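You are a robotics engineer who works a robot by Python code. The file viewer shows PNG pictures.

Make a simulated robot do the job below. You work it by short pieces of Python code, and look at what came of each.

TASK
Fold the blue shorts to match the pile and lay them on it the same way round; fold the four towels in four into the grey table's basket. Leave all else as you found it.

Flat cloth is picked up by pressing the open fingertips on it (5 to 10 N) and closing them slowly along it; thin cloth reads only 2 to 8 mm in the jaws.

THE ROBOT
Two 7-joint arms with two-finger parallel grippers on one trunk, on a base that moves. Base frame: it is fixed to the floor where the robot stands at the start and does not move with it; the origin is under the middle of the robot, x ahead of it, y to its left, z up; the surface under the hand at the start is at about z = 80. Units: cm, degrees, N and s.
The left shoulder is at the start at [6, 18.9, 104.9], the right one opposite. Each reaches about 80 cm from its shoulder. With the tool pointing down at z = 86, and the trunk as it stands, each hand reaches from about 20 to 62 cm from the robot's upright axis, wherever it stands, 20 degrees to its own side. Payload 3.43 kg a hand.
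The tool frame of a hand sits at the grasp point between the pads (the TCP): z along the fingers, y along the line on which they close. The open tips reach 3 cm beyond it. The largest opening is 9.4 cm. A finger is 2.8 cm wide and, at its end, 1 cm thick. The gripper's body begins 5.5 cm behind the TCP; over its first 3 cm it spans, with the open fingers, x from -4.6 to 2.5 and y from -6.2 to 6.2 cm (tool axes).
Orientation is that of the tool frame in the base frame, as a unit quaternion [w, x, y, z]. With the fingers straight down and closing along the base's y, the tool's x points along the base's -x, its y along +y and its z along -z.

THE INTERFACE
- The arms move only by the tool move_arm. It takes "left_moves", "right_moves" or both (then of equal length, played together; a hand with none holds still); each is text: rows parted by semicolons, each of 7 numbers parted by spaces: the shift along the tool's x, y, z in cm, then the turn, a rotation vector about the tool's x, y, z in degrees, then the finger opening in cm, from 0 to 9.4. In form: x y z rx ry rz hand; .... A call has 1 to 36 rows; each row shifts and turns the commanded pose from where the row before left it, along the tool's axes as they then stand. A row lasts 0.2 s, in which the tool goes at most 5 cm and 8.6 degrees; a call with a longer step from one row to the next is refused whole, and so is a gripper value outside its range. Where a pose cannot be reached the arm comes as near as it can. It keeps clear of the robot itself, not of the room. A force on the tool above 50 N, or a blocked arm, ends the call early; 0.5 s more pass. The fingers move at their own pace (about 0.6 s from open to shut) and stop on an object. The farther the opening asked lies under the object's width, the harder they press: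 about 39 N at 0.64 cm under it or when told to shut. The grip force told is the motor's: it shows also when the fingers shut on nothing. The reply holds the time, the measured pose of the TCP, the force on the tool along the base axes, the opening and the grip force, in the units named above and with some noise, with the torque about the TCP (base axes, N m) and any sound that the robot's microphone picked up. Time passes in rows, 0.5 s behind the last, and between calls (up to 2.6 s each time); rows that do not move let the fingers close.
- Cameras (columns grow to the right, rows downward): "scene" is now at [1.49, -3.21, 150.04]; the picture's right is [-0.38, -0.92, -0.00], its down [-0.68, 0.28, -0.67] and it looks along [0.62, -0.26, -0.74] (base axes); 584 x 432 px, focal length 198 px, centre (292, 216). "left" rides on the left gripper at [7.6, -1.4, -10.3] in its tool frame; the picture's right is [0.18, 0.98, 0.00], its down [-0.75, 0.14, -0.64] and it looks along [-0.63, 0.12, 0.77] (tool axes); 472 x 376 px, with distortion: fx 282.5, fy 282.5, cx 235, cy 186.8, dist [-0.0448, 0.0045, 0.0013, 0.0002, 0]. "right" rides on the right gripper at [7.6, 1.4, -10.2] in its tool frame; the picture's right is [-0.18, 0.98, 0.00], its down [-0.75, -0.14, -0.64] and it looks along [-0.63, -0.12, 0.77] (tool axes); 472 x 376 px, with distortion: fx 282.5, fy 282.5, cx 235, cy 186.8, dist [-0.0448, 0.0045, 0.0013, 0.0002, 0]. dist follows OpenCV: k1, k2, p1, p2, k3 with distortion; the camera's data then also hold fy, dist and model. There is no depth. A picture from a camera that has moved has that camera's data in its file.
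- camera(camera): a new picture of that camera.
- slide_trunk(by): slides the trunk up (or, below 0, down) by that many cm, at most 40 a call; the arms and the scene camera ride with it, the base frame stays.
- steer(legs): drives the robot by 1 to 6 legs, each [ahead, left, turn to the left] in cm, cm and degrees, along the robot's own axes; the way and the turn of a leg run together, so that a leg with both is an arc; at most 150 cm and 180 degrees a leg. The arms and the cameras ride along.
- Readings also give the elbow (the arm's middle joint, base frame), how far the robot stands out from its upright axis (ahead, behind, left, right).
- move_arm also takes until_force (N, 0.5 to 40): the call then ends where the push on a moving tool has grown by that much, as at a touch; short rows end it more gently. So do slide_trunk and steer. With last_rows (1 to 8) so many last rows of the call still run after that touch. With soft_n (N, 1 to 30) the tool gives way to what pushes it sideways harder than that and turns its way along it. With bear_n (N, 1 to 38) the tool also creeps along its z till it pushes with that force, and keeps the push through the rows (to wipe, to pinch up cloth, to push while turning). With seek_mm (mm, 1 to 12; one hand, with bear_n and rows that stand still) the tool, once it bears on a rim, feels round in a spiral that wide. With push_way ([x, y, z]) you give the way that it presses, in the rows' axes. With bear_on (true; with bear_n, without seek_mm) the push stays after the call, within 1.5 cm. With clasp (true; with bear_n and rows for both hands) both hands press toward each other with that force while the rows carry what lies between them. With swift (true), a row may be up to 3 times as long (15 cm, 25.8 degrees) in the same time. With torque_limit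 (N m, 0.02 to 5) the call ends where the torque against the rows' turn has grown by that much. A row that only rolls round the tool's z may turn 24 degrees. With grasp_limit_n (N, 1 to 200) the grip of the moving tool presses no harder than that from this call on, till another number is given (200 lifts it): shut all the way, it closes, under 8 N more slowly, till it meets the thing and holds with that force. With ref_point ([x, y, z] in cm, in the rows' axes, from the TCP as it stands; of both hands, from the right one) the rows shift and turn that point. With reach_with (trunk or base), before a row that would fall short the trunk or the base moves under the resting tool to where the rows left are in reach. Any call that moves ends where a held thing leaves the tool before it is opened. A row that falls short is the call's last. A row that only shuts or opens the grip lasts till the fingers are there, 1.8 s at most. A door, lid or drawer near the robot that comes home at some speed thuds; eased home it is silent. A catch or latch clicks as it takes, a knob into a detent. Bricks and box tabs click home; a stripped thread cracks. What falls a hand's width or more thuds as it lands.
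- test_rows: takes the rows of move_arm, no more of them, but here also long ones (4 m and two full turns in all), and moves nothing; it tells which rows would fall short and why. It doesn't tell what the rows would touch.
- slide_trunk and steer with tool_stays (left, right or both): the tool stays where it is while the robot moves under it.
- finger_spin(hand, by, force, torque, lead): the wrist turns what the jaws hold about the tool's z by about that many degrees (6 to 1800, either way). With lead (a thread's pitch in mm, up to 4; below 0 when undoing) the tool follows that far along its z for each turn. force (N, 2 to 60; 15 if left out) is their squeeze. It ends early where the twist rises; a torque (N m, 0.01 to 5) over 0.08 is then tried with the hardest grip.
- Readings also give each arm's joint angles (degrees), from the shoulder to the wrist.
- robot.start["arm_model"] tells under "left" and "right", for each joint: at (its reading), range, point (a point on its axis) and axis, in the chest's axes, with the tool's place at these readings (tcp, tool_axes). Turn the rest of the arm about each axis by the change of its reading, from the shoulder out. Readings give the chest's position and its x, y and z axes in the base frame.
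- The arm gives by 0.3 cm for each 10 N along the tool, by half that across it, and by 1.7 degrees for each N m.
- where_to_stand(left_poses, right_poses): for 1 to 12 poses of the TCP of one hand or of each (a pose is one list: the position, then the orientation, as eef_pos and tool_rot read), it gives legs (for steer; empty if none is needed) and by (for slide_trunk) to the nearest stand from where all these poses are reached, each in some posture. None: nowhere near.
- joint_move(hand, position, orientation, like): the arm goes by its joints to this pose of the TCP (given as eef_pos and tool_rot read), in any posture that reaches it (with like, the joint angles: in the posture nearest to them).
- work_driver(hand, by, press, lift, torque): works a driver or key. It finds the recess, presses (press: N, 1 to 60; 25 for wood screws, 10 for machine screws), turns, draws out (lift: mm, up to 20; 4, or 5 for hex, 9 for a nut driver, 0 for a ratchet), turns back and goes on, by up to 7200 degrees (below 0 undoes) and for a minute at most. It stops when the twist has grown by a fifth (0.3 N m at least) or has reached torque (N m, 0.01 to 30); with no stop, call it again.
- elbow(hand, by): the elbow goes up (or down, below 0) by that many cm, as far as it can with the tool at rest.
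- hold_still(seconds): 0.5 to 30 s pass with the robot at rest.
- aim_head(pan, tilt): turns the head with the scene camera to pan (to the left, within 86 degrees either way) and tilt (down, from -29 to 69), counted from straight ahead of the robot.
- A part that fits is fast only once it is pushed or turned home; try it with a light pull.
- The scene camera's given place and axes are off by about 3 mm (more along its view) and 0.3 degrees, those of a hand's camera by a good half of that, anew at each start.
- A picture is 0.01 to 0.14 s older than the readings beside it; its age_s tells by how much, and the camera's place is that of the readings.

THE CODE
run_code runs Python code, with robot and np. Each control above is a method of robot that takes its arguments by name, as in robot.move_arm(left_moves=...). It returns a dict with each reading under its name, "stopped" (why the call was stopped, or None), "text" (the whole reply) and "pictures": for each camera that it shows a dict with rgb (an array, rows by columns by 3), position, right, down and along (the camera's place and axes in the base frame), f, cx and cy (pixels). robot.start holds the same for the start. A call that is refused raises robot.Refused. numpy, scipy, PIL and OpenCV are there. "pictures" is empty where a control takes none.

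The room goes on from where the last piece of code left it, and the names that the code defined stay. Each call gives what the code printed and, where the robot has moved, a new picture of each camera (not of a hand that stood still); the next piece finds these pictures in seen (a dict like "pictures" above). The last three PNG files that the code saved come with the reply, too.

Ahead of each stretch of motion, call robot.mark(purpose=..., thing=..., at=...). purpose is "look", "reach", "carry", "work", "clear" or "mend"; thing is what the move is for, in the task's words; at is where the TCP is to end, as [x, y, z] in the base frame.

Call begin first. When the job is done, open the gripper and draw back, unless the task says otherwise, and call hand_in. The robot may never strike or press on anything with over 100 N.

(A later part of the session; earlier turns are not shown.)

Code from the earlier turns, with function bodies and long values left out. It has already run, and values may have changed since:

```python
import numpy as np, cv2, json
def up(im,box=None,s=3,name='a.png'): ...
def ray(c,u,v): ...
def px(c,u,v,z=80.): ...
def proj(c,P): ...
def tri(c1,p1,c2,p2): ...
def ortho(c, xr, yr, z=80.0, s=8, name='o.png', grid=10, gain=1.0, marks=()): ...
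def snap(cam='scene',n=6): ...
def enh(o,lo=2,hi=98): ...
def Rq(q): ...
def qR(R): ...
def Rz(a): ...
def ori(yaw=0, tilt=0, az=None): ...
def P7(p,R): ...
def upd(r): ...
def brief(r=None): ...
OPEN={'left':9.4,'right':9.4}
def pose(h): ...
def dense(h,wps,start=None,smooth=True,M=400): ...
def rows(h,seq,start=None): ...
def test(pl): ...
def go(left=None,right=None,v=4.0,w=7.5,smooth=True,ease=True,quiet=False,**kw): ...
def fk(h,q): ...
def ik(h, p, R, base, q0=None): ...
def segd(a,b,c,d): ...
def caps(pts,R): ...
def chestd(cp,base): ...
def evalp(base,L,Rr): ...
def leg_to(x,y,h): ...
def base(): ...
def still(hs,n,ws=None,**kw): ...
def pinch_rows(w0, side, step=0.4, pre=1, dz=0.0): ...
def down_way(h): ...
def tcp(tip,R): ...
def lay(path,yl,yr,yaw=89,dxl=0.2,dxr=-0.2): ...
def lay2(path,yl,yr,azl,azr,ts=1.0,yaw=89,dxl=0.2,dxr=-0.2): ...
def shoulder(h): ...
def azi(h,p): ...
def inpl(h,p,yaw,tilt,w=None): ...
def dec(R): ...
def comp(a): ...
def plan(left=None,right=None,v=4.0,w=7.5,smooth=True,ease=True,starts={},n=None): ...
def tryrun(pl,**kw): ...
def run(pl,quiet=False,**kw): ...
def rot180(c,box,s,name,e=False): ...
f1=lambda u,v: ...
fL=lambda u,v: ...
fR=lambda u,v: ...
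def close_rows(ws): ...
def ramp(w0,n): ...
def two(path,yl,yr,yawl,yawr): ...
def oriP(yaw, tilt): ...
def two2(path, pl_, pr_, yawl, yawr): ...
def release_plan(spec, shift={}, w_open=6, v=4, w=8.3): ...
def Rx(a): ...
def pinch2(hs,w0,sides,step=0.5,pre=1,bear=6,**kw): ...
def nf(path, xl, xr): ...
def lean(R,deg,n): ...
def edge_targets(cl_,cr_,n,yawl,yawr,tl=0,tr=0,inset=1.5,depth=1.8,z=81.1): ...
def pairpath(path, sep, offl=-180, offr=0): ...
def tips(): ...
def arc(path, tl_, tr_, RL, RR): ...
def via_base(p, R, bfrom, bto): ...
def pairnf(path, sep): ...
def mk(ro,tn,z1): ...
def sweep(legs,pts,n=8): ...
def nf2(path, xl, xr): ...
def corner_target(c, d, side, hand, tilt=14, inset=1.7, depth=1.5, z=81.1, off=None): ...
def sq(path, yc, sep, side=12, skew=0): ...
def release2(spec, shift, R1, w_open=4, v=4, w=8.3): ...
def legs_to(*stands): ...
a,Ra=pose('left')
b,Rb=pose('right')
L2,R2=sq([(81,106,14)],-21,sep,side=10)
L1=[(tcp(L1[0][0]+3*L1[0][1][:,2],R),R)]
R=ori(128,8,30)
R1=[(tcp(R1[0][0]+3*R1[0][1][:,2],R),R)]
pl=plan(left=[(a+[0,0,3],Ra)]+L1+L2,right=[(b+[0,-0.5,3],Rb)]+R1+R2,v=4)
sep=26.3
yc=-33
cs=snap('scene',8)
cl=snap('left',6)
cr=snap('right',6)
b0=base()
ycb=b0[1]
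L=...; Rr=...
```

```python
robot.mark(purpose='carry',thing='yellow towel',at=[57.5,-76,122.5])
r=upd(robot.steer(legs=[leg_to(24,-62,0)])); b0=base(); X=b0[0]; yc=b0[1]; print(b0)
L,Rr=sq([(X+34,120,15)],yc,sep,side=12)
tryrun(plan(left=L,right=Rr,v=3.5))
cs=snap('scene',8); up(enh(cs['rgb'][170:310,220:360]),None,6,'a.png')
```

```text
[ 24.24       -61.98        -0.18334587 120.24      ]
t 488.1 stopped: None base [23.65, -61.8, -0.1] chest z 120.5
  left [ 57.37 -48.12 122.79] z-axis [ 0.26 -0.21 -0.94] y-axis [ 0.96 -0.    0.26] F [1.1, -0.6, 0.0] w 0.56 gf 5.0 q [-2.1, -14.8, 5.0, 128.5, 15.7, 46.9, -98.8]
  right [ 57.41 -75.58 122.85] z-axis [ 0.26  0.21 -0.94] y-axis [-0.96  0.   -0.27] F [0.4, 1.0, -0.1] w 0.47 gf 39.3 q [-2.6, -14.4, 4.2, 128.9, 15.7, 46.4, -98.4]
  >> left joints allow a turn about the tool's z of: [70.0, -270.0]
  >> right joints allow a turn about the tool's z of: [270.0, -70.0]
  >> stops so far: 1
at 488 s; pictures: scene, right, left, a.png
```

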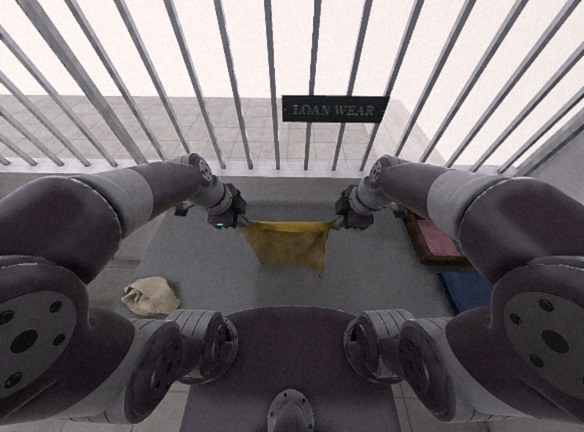

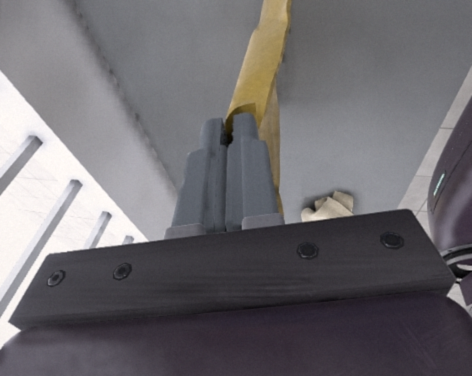

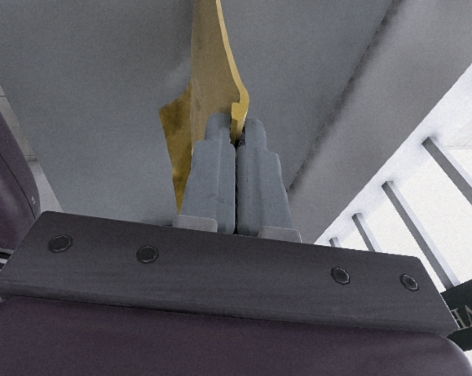

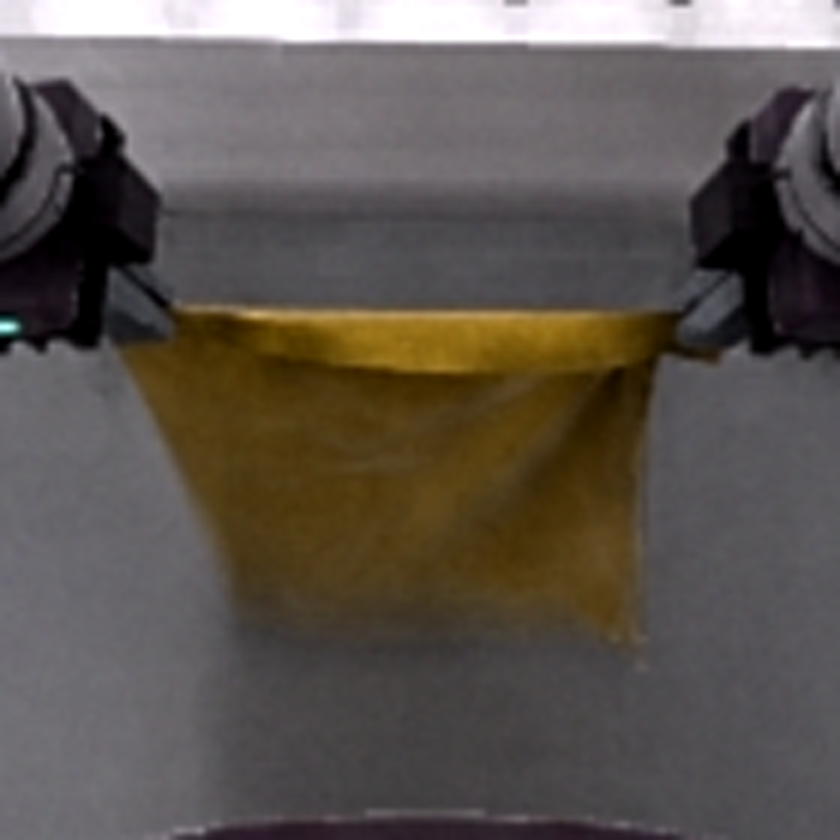

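```python
cs=snap('scene',2); print([np.round(px(cs,u,v,83),1) for u,v in [(260,274),(325,277)]])
L,Rr=sq([(X+36,118,15),(X+41.5,115.5,17),(X+46.5,112.7,18),(X+54.5,106,20),(X+61.7,99,23),(X+63.5,96.3,23)],yc,sep,side=12)
robot.mark(purpose='work',thing='yellow towel',at=[float(x) for x in Rr[-1][0]])
tryrun(plan(left=L,right=Rr,v=3.6))
cs=snap('scene',8); ortho(cs,(52,97),(-85,-40),80.5,18,'o.png',grid=5,gain=1.5)
cl=snap('left',4); cr=snap('right',4)
ortho(cl,(55,92),(-82,-42),80.4,14,'a.png',grid=5); ortho(cr,(55,92),(-82,-42),80.4,14,'b.png',grid=5)
```

```text
[array([ 58.1, -48.2,  83. ]), array([ 56.8, -75.9,  83. ])]
t 494.6 stopped: None base [23.64, -61.8, -0.1] chest z 119.86
  left [ 86.63 -48.11  98.9 ] z-axis [ 0.38 -0.21 -0.9 ] y-axis [0.92 0.   0.39] F [0.6, -0.7, -0.1] w 0.56 gf 4.7 q [-0.8, 51.0, 7.8, 78.8, 32.0, 22.5, -119.0]
  right [ 86.47 -75.7   98.69] z-axis [ 0.37  0.21 -0.91] y-axis [-0.93  0.   -0.38] F [0.7, 1.2, 0.2] w 0.47 gf 39.0 q [-1.1, 52.3, 5.6, 79.7, 31.0, 22.8, -118.2]
  >> left joints allow a turn about the tool's z of: [50.0, -290.0]
  >> right joints allow a turn about the tool's z of: [290.0, -50.0]
  >> stops so far: 1
at 495 s; pictures: scene, right, left, o.png, a.png, b.png
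```

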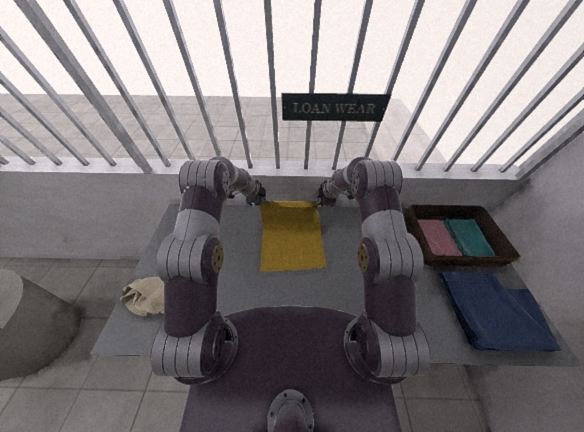

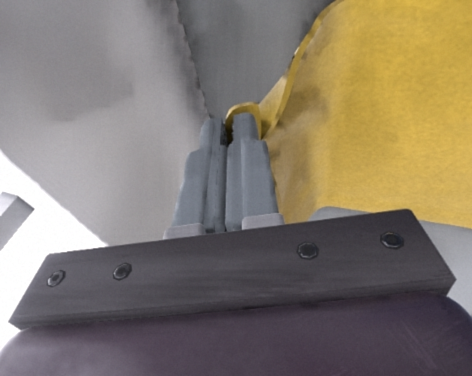

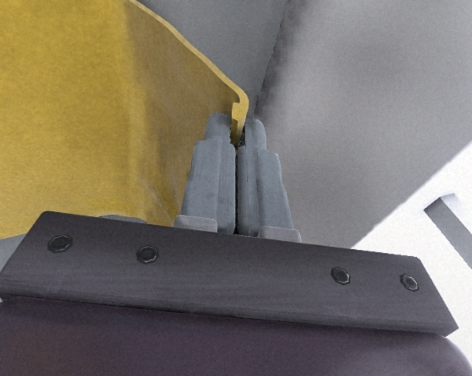

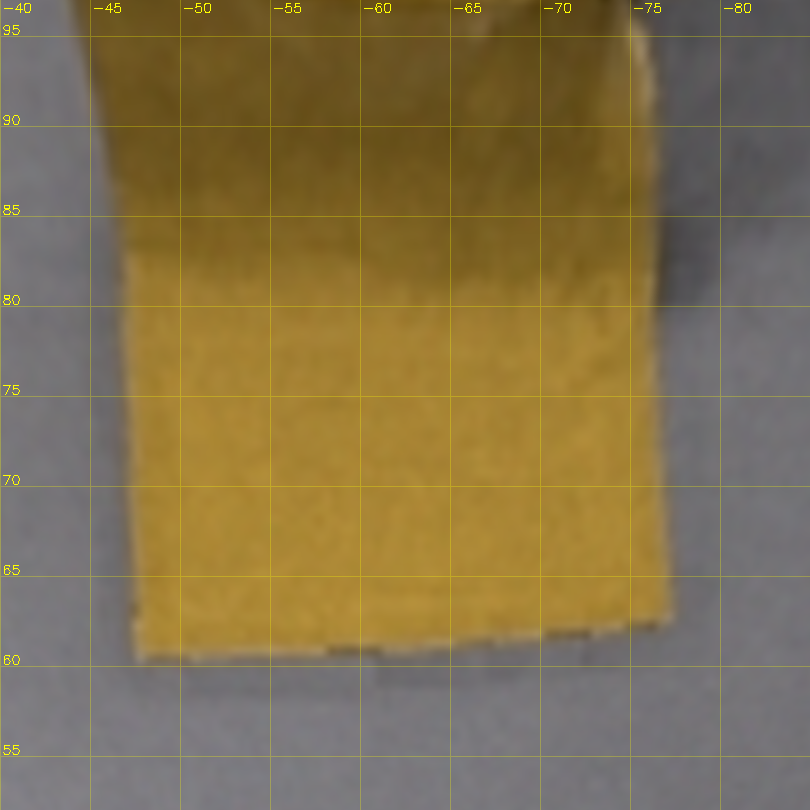

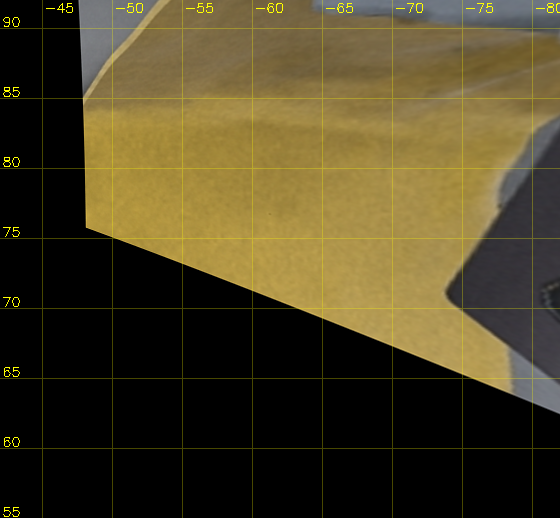

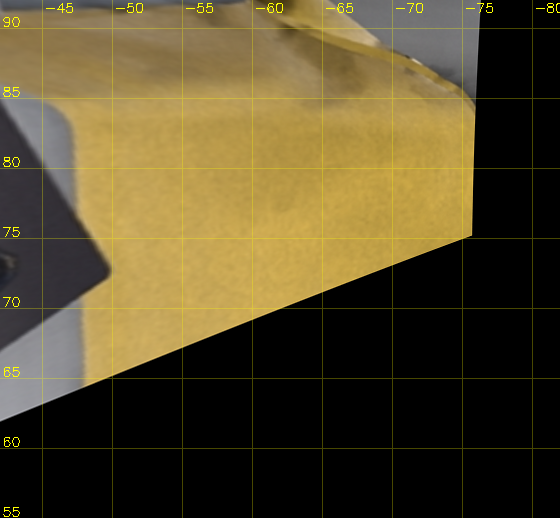

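```python
L,Rr=sq([(82,98,19,-0.5,-62.2),(75.5,96,12,-1.2,-62.5),(70,91.3,6,-1.8,-62.8),(66.8,85.7,2,-2,-63),(65.9,82.3,0,-2,-63)],-63,26.2,side=14)
robot.mark(purpose='work',thing='yellow towel',at=[float(x) for x in Rr[-1][0]])
tryrun(plan(left=L,right=Rr,v=3.2))
cs=snap('scene',8); ortho(cs,(52,97),(-85,-40),80.8,18,'o.png',grid=5,gain=1.5)
cl=snap('left',6); cr=snap('right',6)
up(cl['rgb'],(100,40,400,220),3,'a.png'); up(cr['rgb'],(70,40,370,220),3,'b.png')
```

```text
t 497.3 stopped: None base [23.64, -61.8, -0.1] chest z 119.74
  left [ 64.87 -49.35  85.25] z-axis [ 0.   -0.24 -0.97] y-axis [1. 0. 0.] F [0.4, 1.2, 3.1] w 0.56 gf 4.7 q [-2.1, 44.6, 31.5, 95.7, 63.0, 15.8, -149.4]
  right [ 66.98 -76.98  85.22] z-axis [ 0.01  0.24 -0.97] y-axis [-1.   -0.   -0.01] F [0.3, 0.9, 1.6] w 0.47 gf 38.7 q [1.6, 49.9, 23.7, 95.7, 53.1, 17.5, -143.9]
  >> left joints allow a turn about the tool's z of: [60.0, -340.0]
  >> right joints allow a turn about the tool's z of: [320.0, -50.0]
  >> stops so far: 1
at 497 s; pictures: scene, right, left, o.png, a.png, b.png
```

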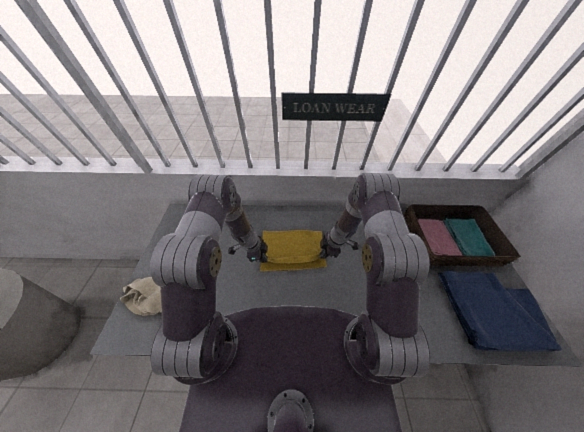

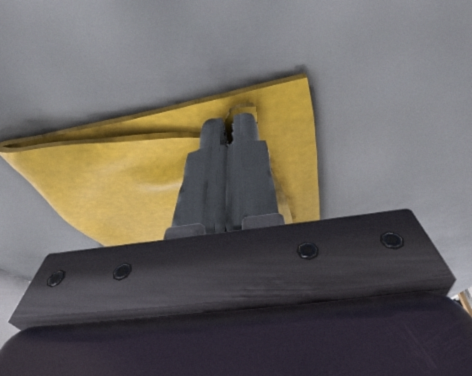

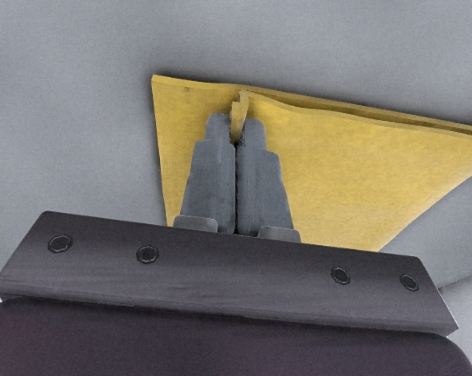

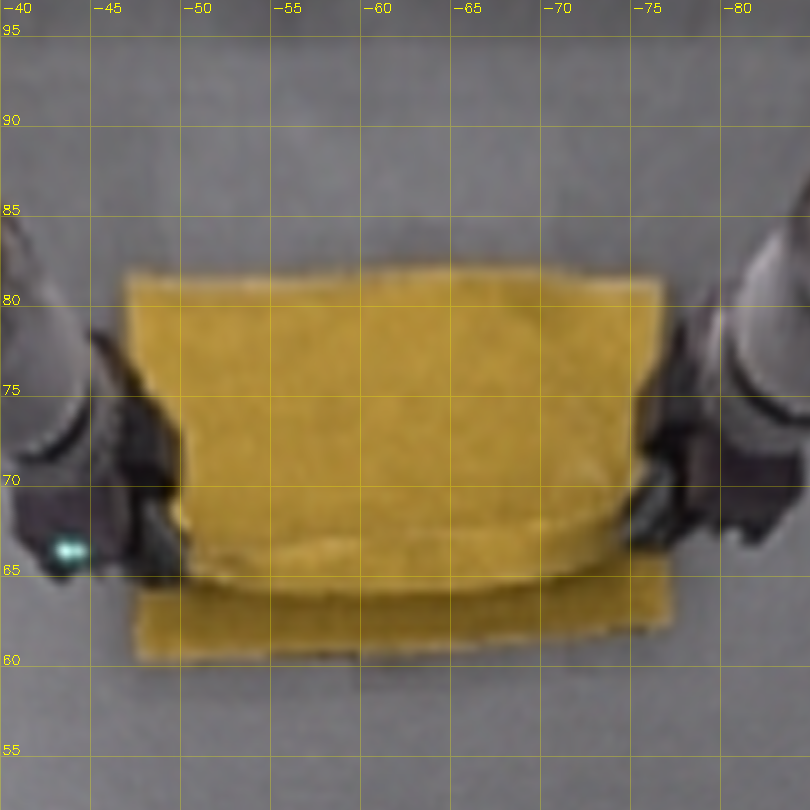

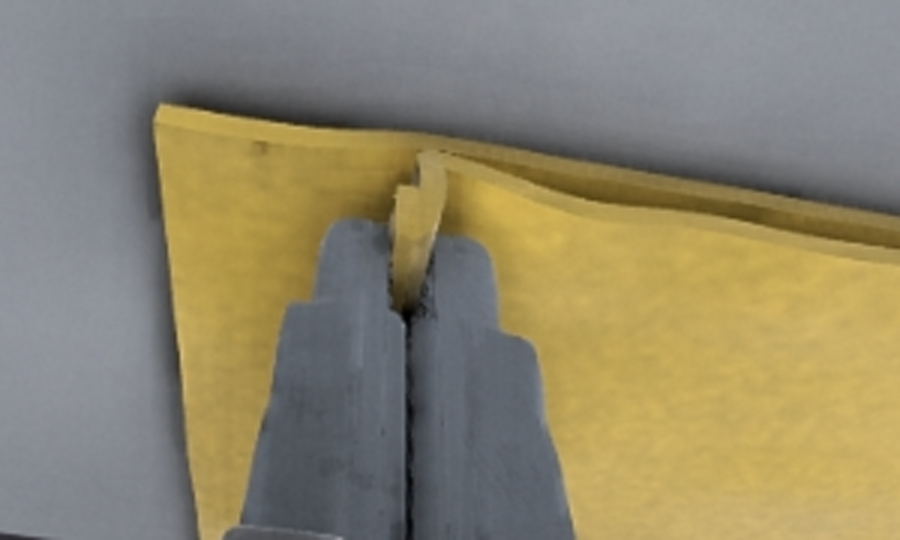

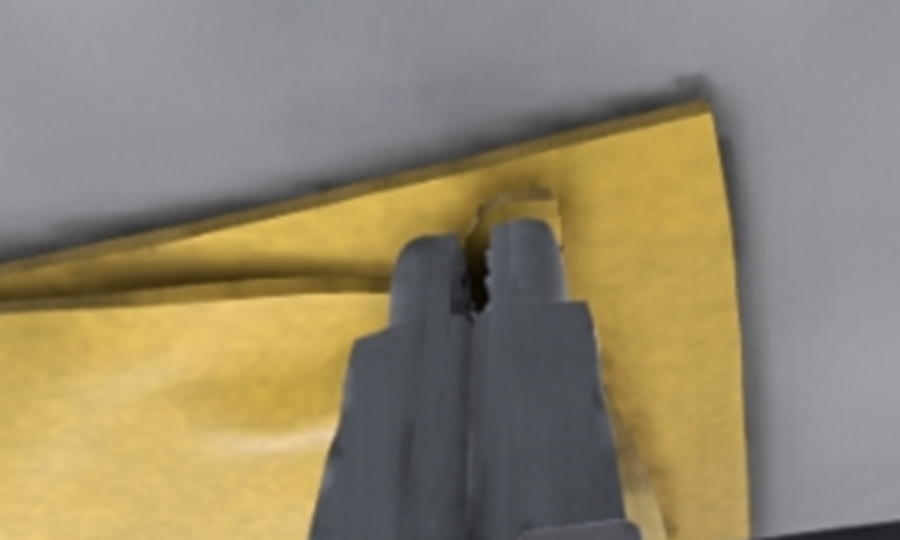

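```python
tl_,tr_=tips(); a,Ra=pose('left'); b,Rb=pose('right')
pl0=plan(left=[(a+[-1.3,-0.5,0.1],Ra)],right=[(b+[-0.3,-0.6,0.1],Rb)])
RF=ori(-177,3,3); RN=ori(3,14,3)
pF=tcp([79.5,-62.9,81.7],RF); pN=tcp([64.3,-63.6,81.7],RN)
run(pl0,quiet=True)
a,Ra=pose('left'); b,Rb=pose('right')
robot.mark(purpose='reach',thing='yellow towel',at=[float(x) for x in pN+[0,0,4]])
RNm=ori(18,0,0)
pl=release_plan({'left':[(a+[-1.6,1.0,4.5],Ra,5),(pF+[0,3,7],ori(-165,4,0),8),(pF+[0,0,4],RF,8)],
                 'right':[(b+[-1.6,-1.2,4.5],Rb,5),(pN+[-1.5,-4,7.5],RNm,8),(pN+[0,0,4],RN,8)]},w_open=4.2,shift={'left':[-1.4,0,0.6],'right':[-1.4,-0.3,0.6]})
if tryrun(pl):
    cl=snap('left',4); cr=snap('right',4)
    o1=ortho(cl,(68,86),(-82,-42),81.2,22,'a.png',grid=2); o2=ortho(cr,(57,75),(-82,-42),80.8,22,'b.png',grid=2)
```

```text
t 503.0 stopped: None base [23.64, -61.8, -0.1] chest z 119.89
  left [ 79.28 -62.94  88.64] z-axis [ 0.05  0.01 -1.  ] y-axis [ 0.05 -1.   -0.  ] F [0.5, 0.3, 0.1] w 7.94 gf 0.0 q [-22.5, 73.4, -4.5, 68.8, -2.3, 39.7, -152.7]
  right [ 63.5  -63.61  88.63] z-axis [ 0.24  0.01 -0.97] y-axis [-0.06  1.   -0.  ] F [0.3, 0.7, 0.2] w 8.06 gf 0.1 q [-30.8, 23.0, 57.5, 83.9, -64.5, 7.1, 91.0]
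  >> left joints allow a turn about the tool's z of: [20.0, -320.0]
  >> right joints allow a turn about the tool's z of: [130.0, -340.0]
  >> stops so far: 1
at 503 s; pictures: scene, right, left, a.png, b.png
```

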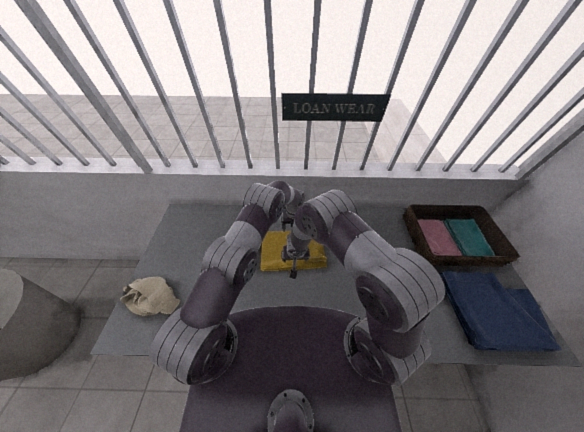

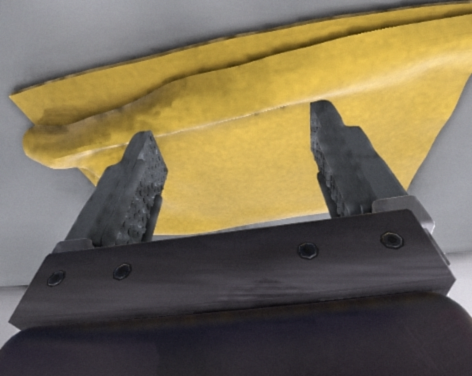

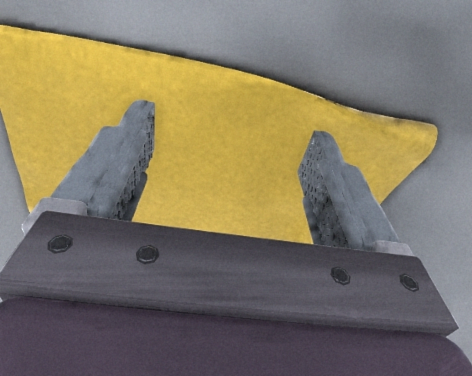

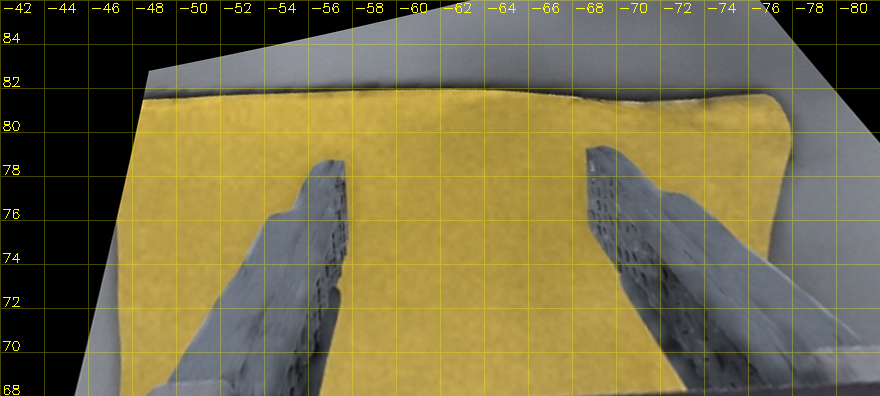

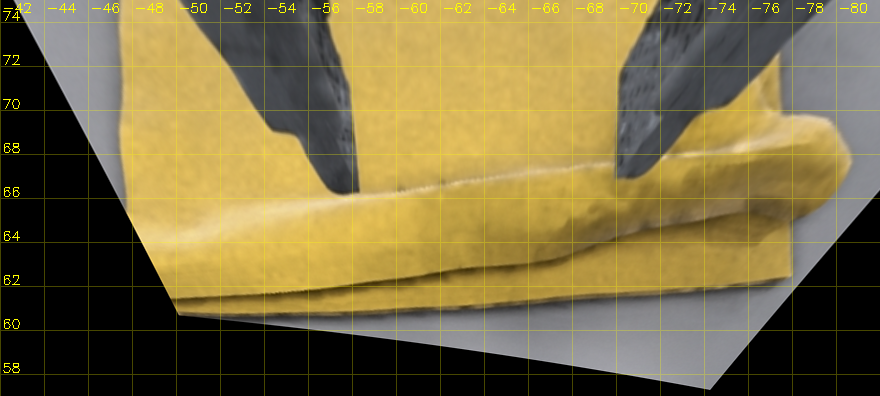

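```python
cr=snap('right',10); up(enh(cr['rgb'][60:200,0:200]),None,6,'a.png'); up(enh(cr['rgb'][0:130,250:472]),None,5,'b.png')
cs=snap('scene',10); up(enh(cs['rgb'][225:285,250:340]),None,12,'c.png')
```

```text
at 503 s; pictures: a.png, b.png, c.png
```

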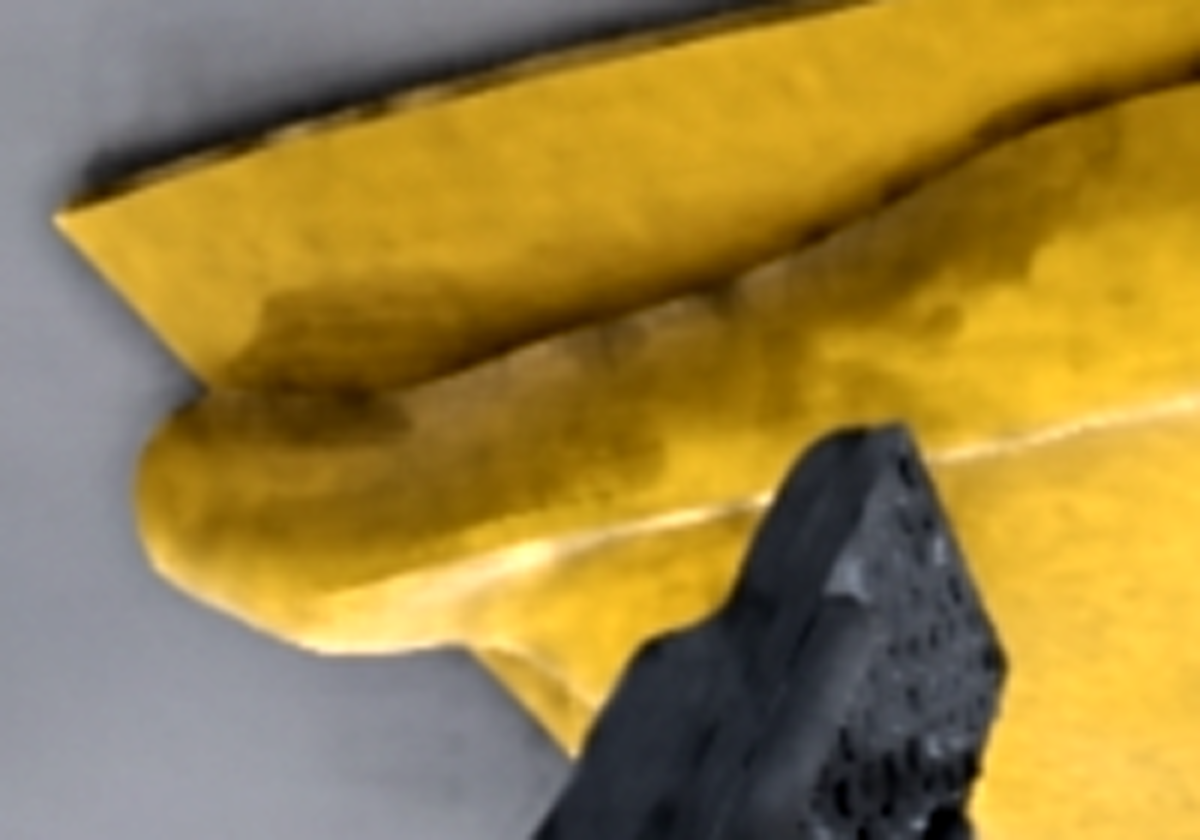

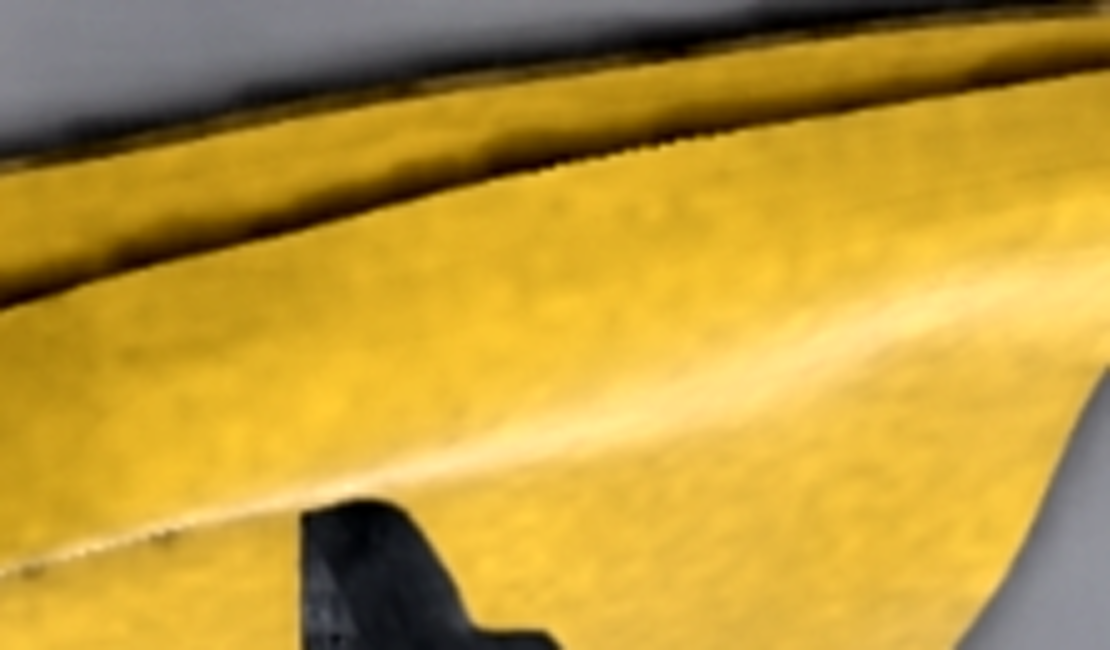

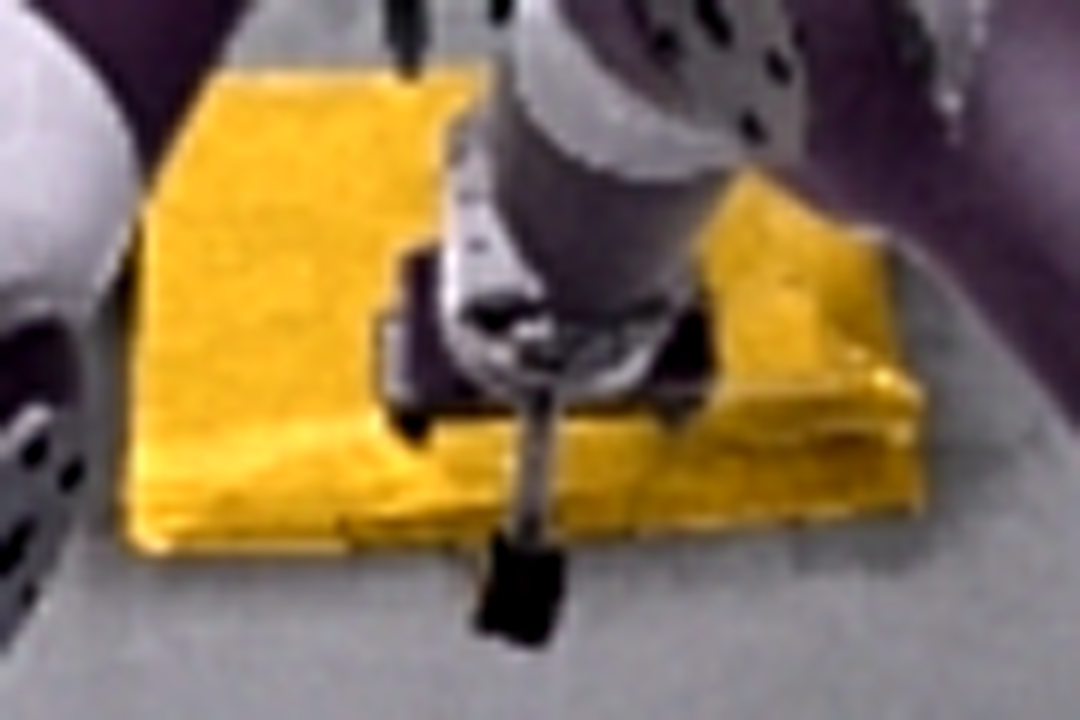

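```python
RR=oriP(98,16); pR=tcp([66.3,-75.3,84.5],RR)
robot.mark(purpose='mend',thing='yellow towel',at=[float(x) for x in pR])
b,Rb=pose('right')
tryrun(plan(right=[(b+[1,-5,1],ori(35,0,0),6.5),(pR,RR,5)]))
cr=snap('right',10); up(enh(cr['rgb'][20:200,100:360]),None,4,'a.png')
```

```text
t 506.7 stopped: None base [23.64, -61.8, -0.1] chest z 119.87
  left [ 79.3  -62.98  88.63] z-axis [ 0.05  0.01 -1.  ] y-axis [ 0.05 -1.   -0.  ] F [0.6, 0.1, 0.0] w 7.94 gf 0.1 q [-22.5, 73.3, -4.4, 68.9, -2.4, 39.6, -152.6]
  right [ 66.52 -76.19  87.36] z-axis [-0.04  0.27 -0.96] y-axis [-0.99 -0.14  0.01] F [0.1, 0.5, 0.7] w 4.96 gf 0.1 q [1.4, 61.5, -4.6, 113.1, 52.0, 20.2, -150.1]
  >> right joints allow a turn about the tool's z of: [320.0, -20.0]
  >> stops so far: 1
at 507 s; pictures: scene, right, a.png
```

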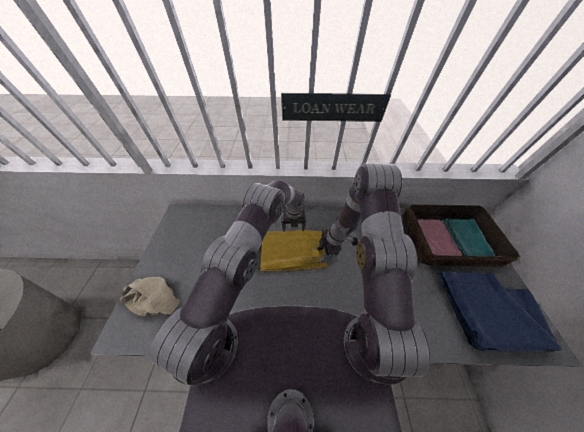

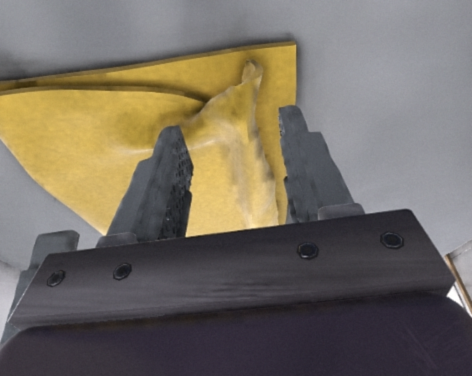

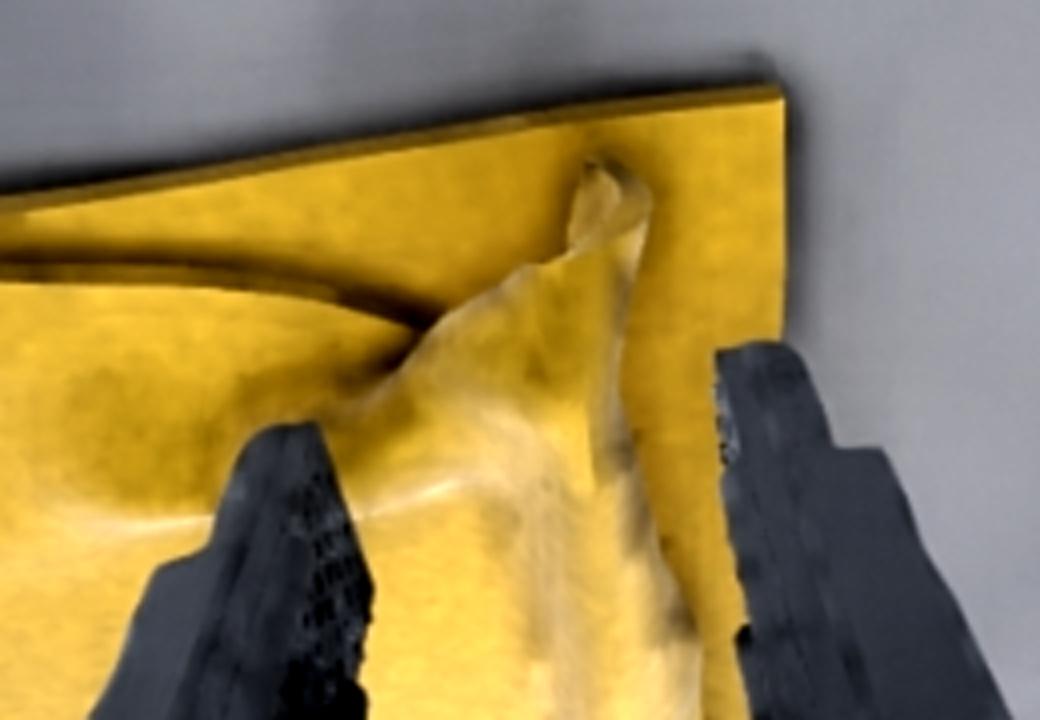

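```python
for z in (80.8,81.5,82.2): print(z,px(cr,251,61,z),px(cr,252,85,z),px(cr,208,100,z),px(cr,296,42,80.4))
ortho(cr,(60,76),(-82,-66),81.5,45,'a.png',grid=2)
```

```text
80.8 [ 65.12062167 -77.50803272  80.8       ] [ 65.0532561  -75.94579151  80.8       ] [ 67.77631416 -75.07564768  80.8       ] [ 62.65341537 -78.2153647   80.4       ]
81.5 [ 65.18520663 -77.94281433  81.5       ] [ 65.12113867 -76.45704647  81.5       ] [ 67.71090018 -75.6294971   81.5       ] [ 62.65341537 -78.2153647   80.4       ]
82.2 [ 65.24979158 -78.37759595  82.2       ] [ 65.18902124 -76.96830143  82.2       ] [ 67.6454862  -76.18334651  82.2       ] [ 62.65341537 -78.2153647   80.4       ]
at 507 s; pictures: a.png
```

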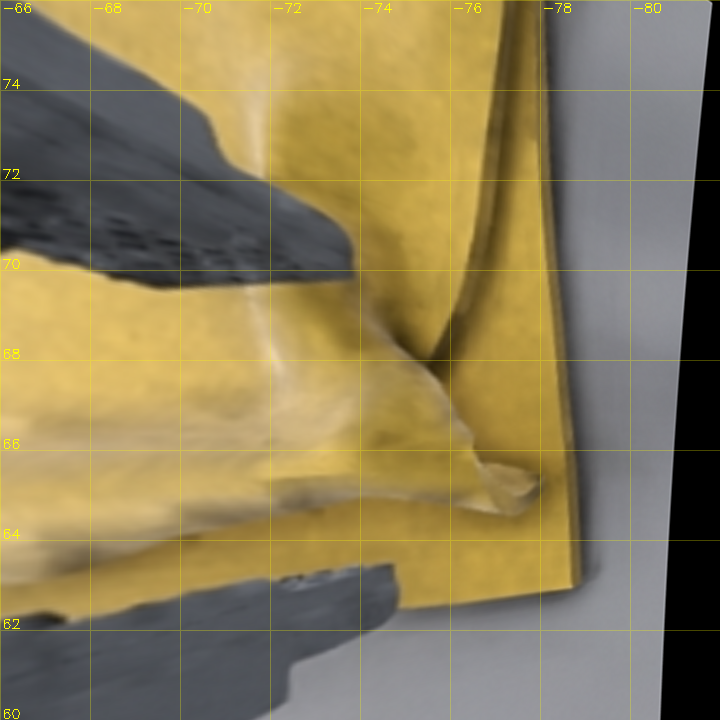

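```python
RR=oriP(99,12); pR=tcp([65.7,-71.3,81.25],RR)
robot.mark(purpose='mend',thing='yellow towel',at=[float(x) for x in pR])
pl=plan(right=[(tcp([65.8,-71.5,84],RR),RR,5),(pR,RR,5)],v=2.5)
pl['right']+=[(pR,RR,w) for w in (4.2,3.4,2.6,1.8,0,0,0)]
tryrun(pl)
cr=snap('right',10); up(enh(cr['rgb'][20:200,100:360]),None,4,'a.png')
```

```text
t 515.3 stopped: None base [23.64, -61.8, -0.1] chest z 119.87
  left [ 79.31 -62.96  88.63] z-axis [ 0.05  0.01 -1.  ] y-axis [ 0.05 -1.   -0.  ] F [0.6, -0.2, 0.1] w 7.94 gf 0.1 q [-22.5, 73.3, -4.5, 68.9, -2.4, 39.6, -152.6]
  right [ 65.76 -71.95  84.13] z-axis [-0.03  0.2  -0.98] y-axis [-0.99 -0.16  0.  ] F [-0.3, 0.6, 1.7] w 0.71 gf 16.3 q [-7.5, 64.5, -1.3, 110.2, 60.0, 13.7, -151.1]
  >> right joints allow a turn about the tool's z of: [320.0, -20.0]
  >> stops so far: 1
at 515 s; pictures: scene, right, a.png
```

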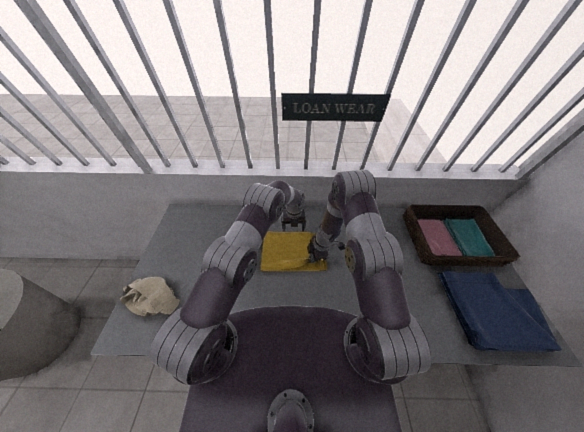

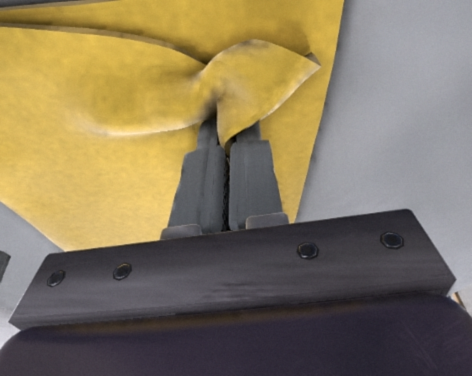

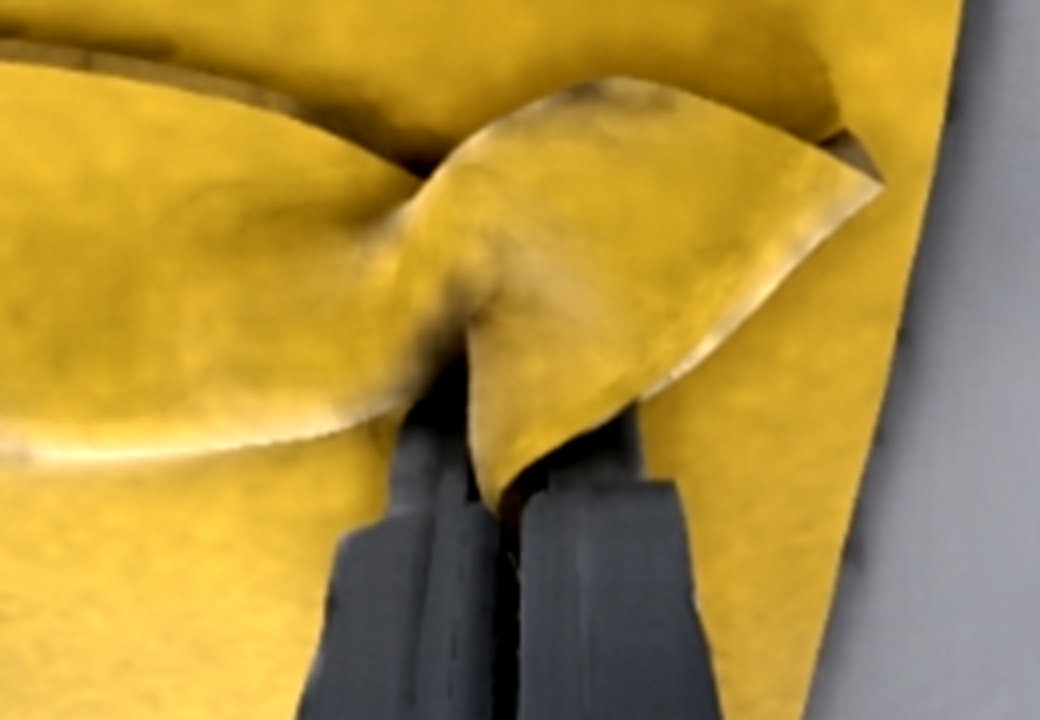

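```python
R2=lean(RR,22,(-1,0)); t=tips()[1]
tryrun(plan(right=[(tcp([65.0,-71.8,84],lean(RR,8,(-1,0))),lean(RR,8,(-1,0))),(tcp([64.3,-72.3,87],R2),R2)],v=2.5))
cr=snap('right',10); up(enh(cr['rgb'][0:200,100:380]),None,4,'a.png')
cs=snap('scene',10); up(enh(cs['rgb'][225:285,250:340]),None,12,'c.png')
```

```text
t 517.4 stopped: None base [23.64, -61.8, -0.1] chest z 119.87
  left [ 79.31 -62.97  88.62] z-axis [ 0.05  0.01 -1.  ] y-axis [ 0.05 -1.   -0.  ] F [0.8, -0.4, 0.0] w 7.94 gf 0.1 q [-22.5, 73.3, -4.4, 69.0, -2.4, 39.6, -152.6]
  right [ 65.42 -72.84  89.7 ] z-axis [-0.39  0.21 -0.9 ] y-axis [-0.92 -0.16  0.36] F [-0.4, 0.3, 0.1] w 0.68 gf 16.1 q [-5.1, 67.4, -11.0, 100.9, 19.2, 46.6, -108.1]
  >> right joints allow a turn about the tool's z of: [280.0, -60.0]
  >> stops so far: 1
at 518 s; pictures: scene, right, a.png, c.png
```

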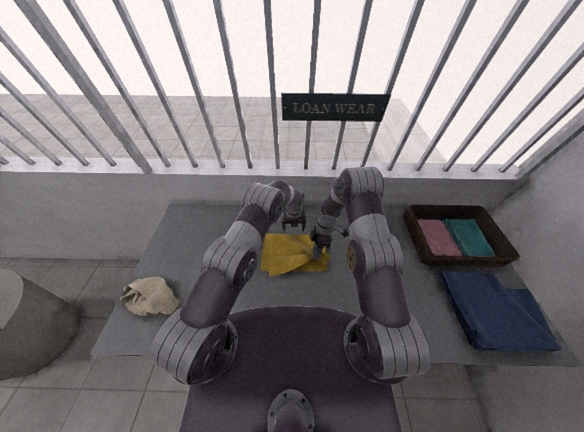

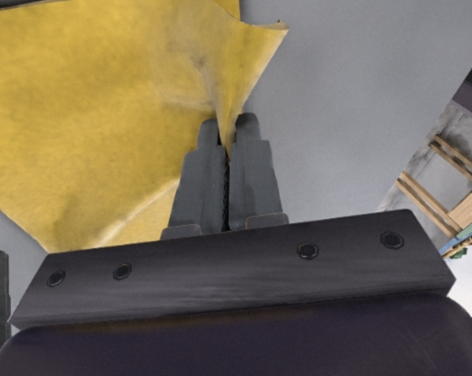

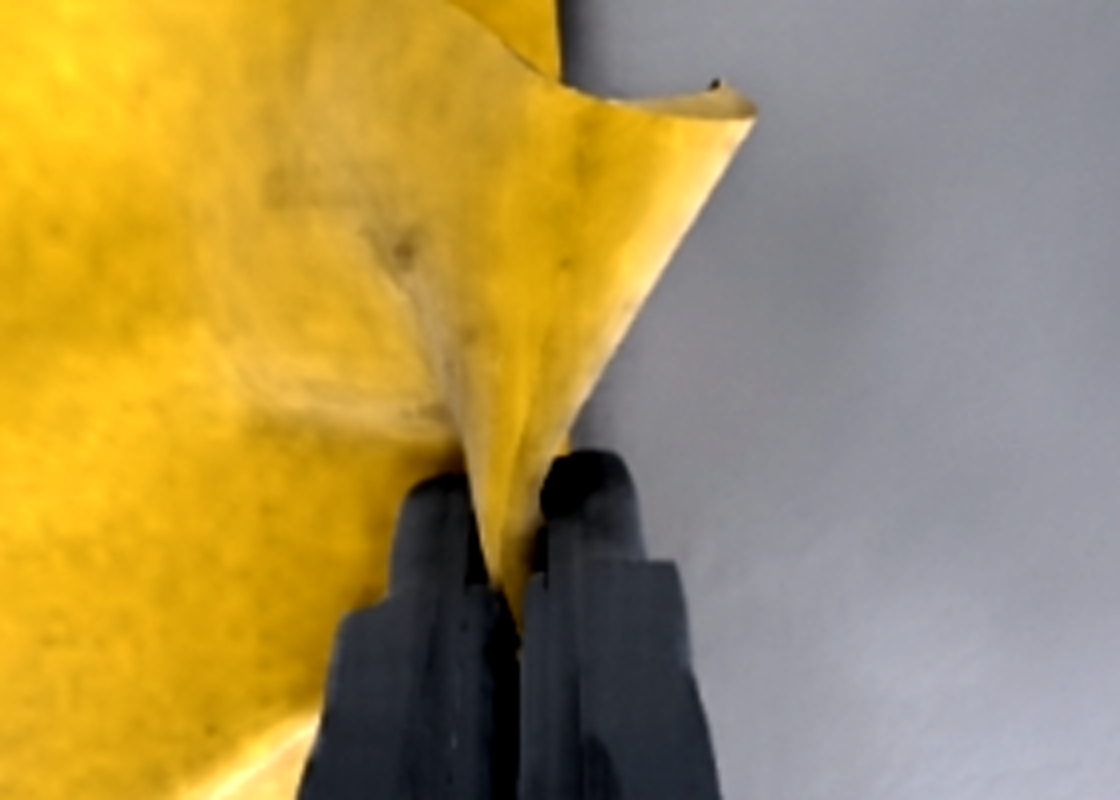

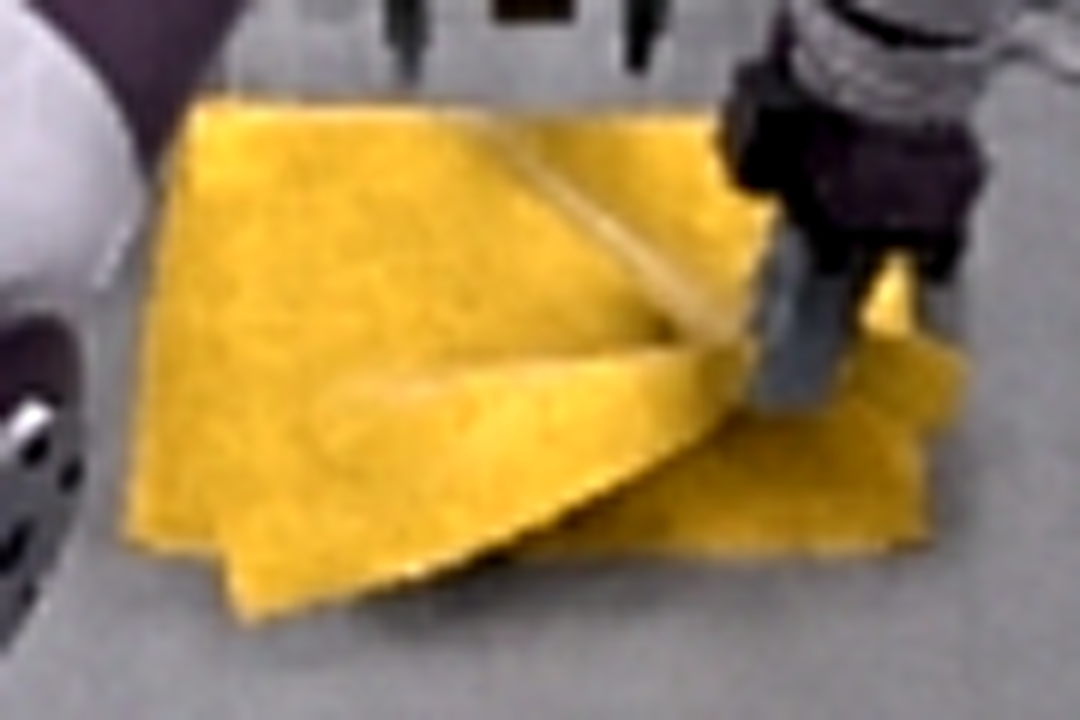

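```python
R3=lean(RR,25,(-1,0))
pl=plan(right=[(tcp([61.5,-73.5,84.5],R3),R3),(tcp([62.3,-72.8,82.0],R3),R3)],v=2.2)
p,R,_=pl['right'][-1]
pl['right']+=[(p+[0,0,0.1],R,2.0),(p+[-0.3,0,0.5],R,3.8),(p+[-0.3,0,1.5],R,3.8)]
RRh=oriP(95,15); st={'right':pl['right'][-1][:2]}; old=OPEN['right']; OPEN['right']=3.8
pl['right']+=plan(right=[(tcp([61.5,-75.5,87],RRh),RRh,3.6)],starts=st)['right']; OPEN['right']=old
tryrun(pl)
cr=snap('right',10); up(enh(cr['rgb'][0:230,60:400]),None,3,'a.png')
cs=snap('scene',10); ortho(cs,(50,90),(-85,-42),80.8,20,'o.png',grid=5,gain=1.5)
```

```text
t 520.5 stopped: None base [23.64, -61.8, -0.1] chest z 119.87
  left [ 79.3  -62.98  88.63] z-axis [ 0.05  0.01 -1.  ] y-axis [ 0.05 -1.   -0.  ] F [0.5, 0.3, 0.2] w 7.94 gf 0.0 q [-22.5, 73.4, -4.5, 68.8, -2.3, 39.7, -152.7]
  right [ 61.58 -76.3   89.95] z-axis [-0.03  0.26 -0.97] y-axis [-1.   -0.09  0.  ] F [0.1, 0.5, 0.4] w 3.75 gf 0.0 q [1.2, 48.6, 6.4, 121.5, 70.2, 15.7, -166.1]
  >> right joints allow a turn about the tool's z of: [340.0, -50.0]
  >> stops so far: 1
at 521 s; pictures: scene, right, a.png, o.png
```

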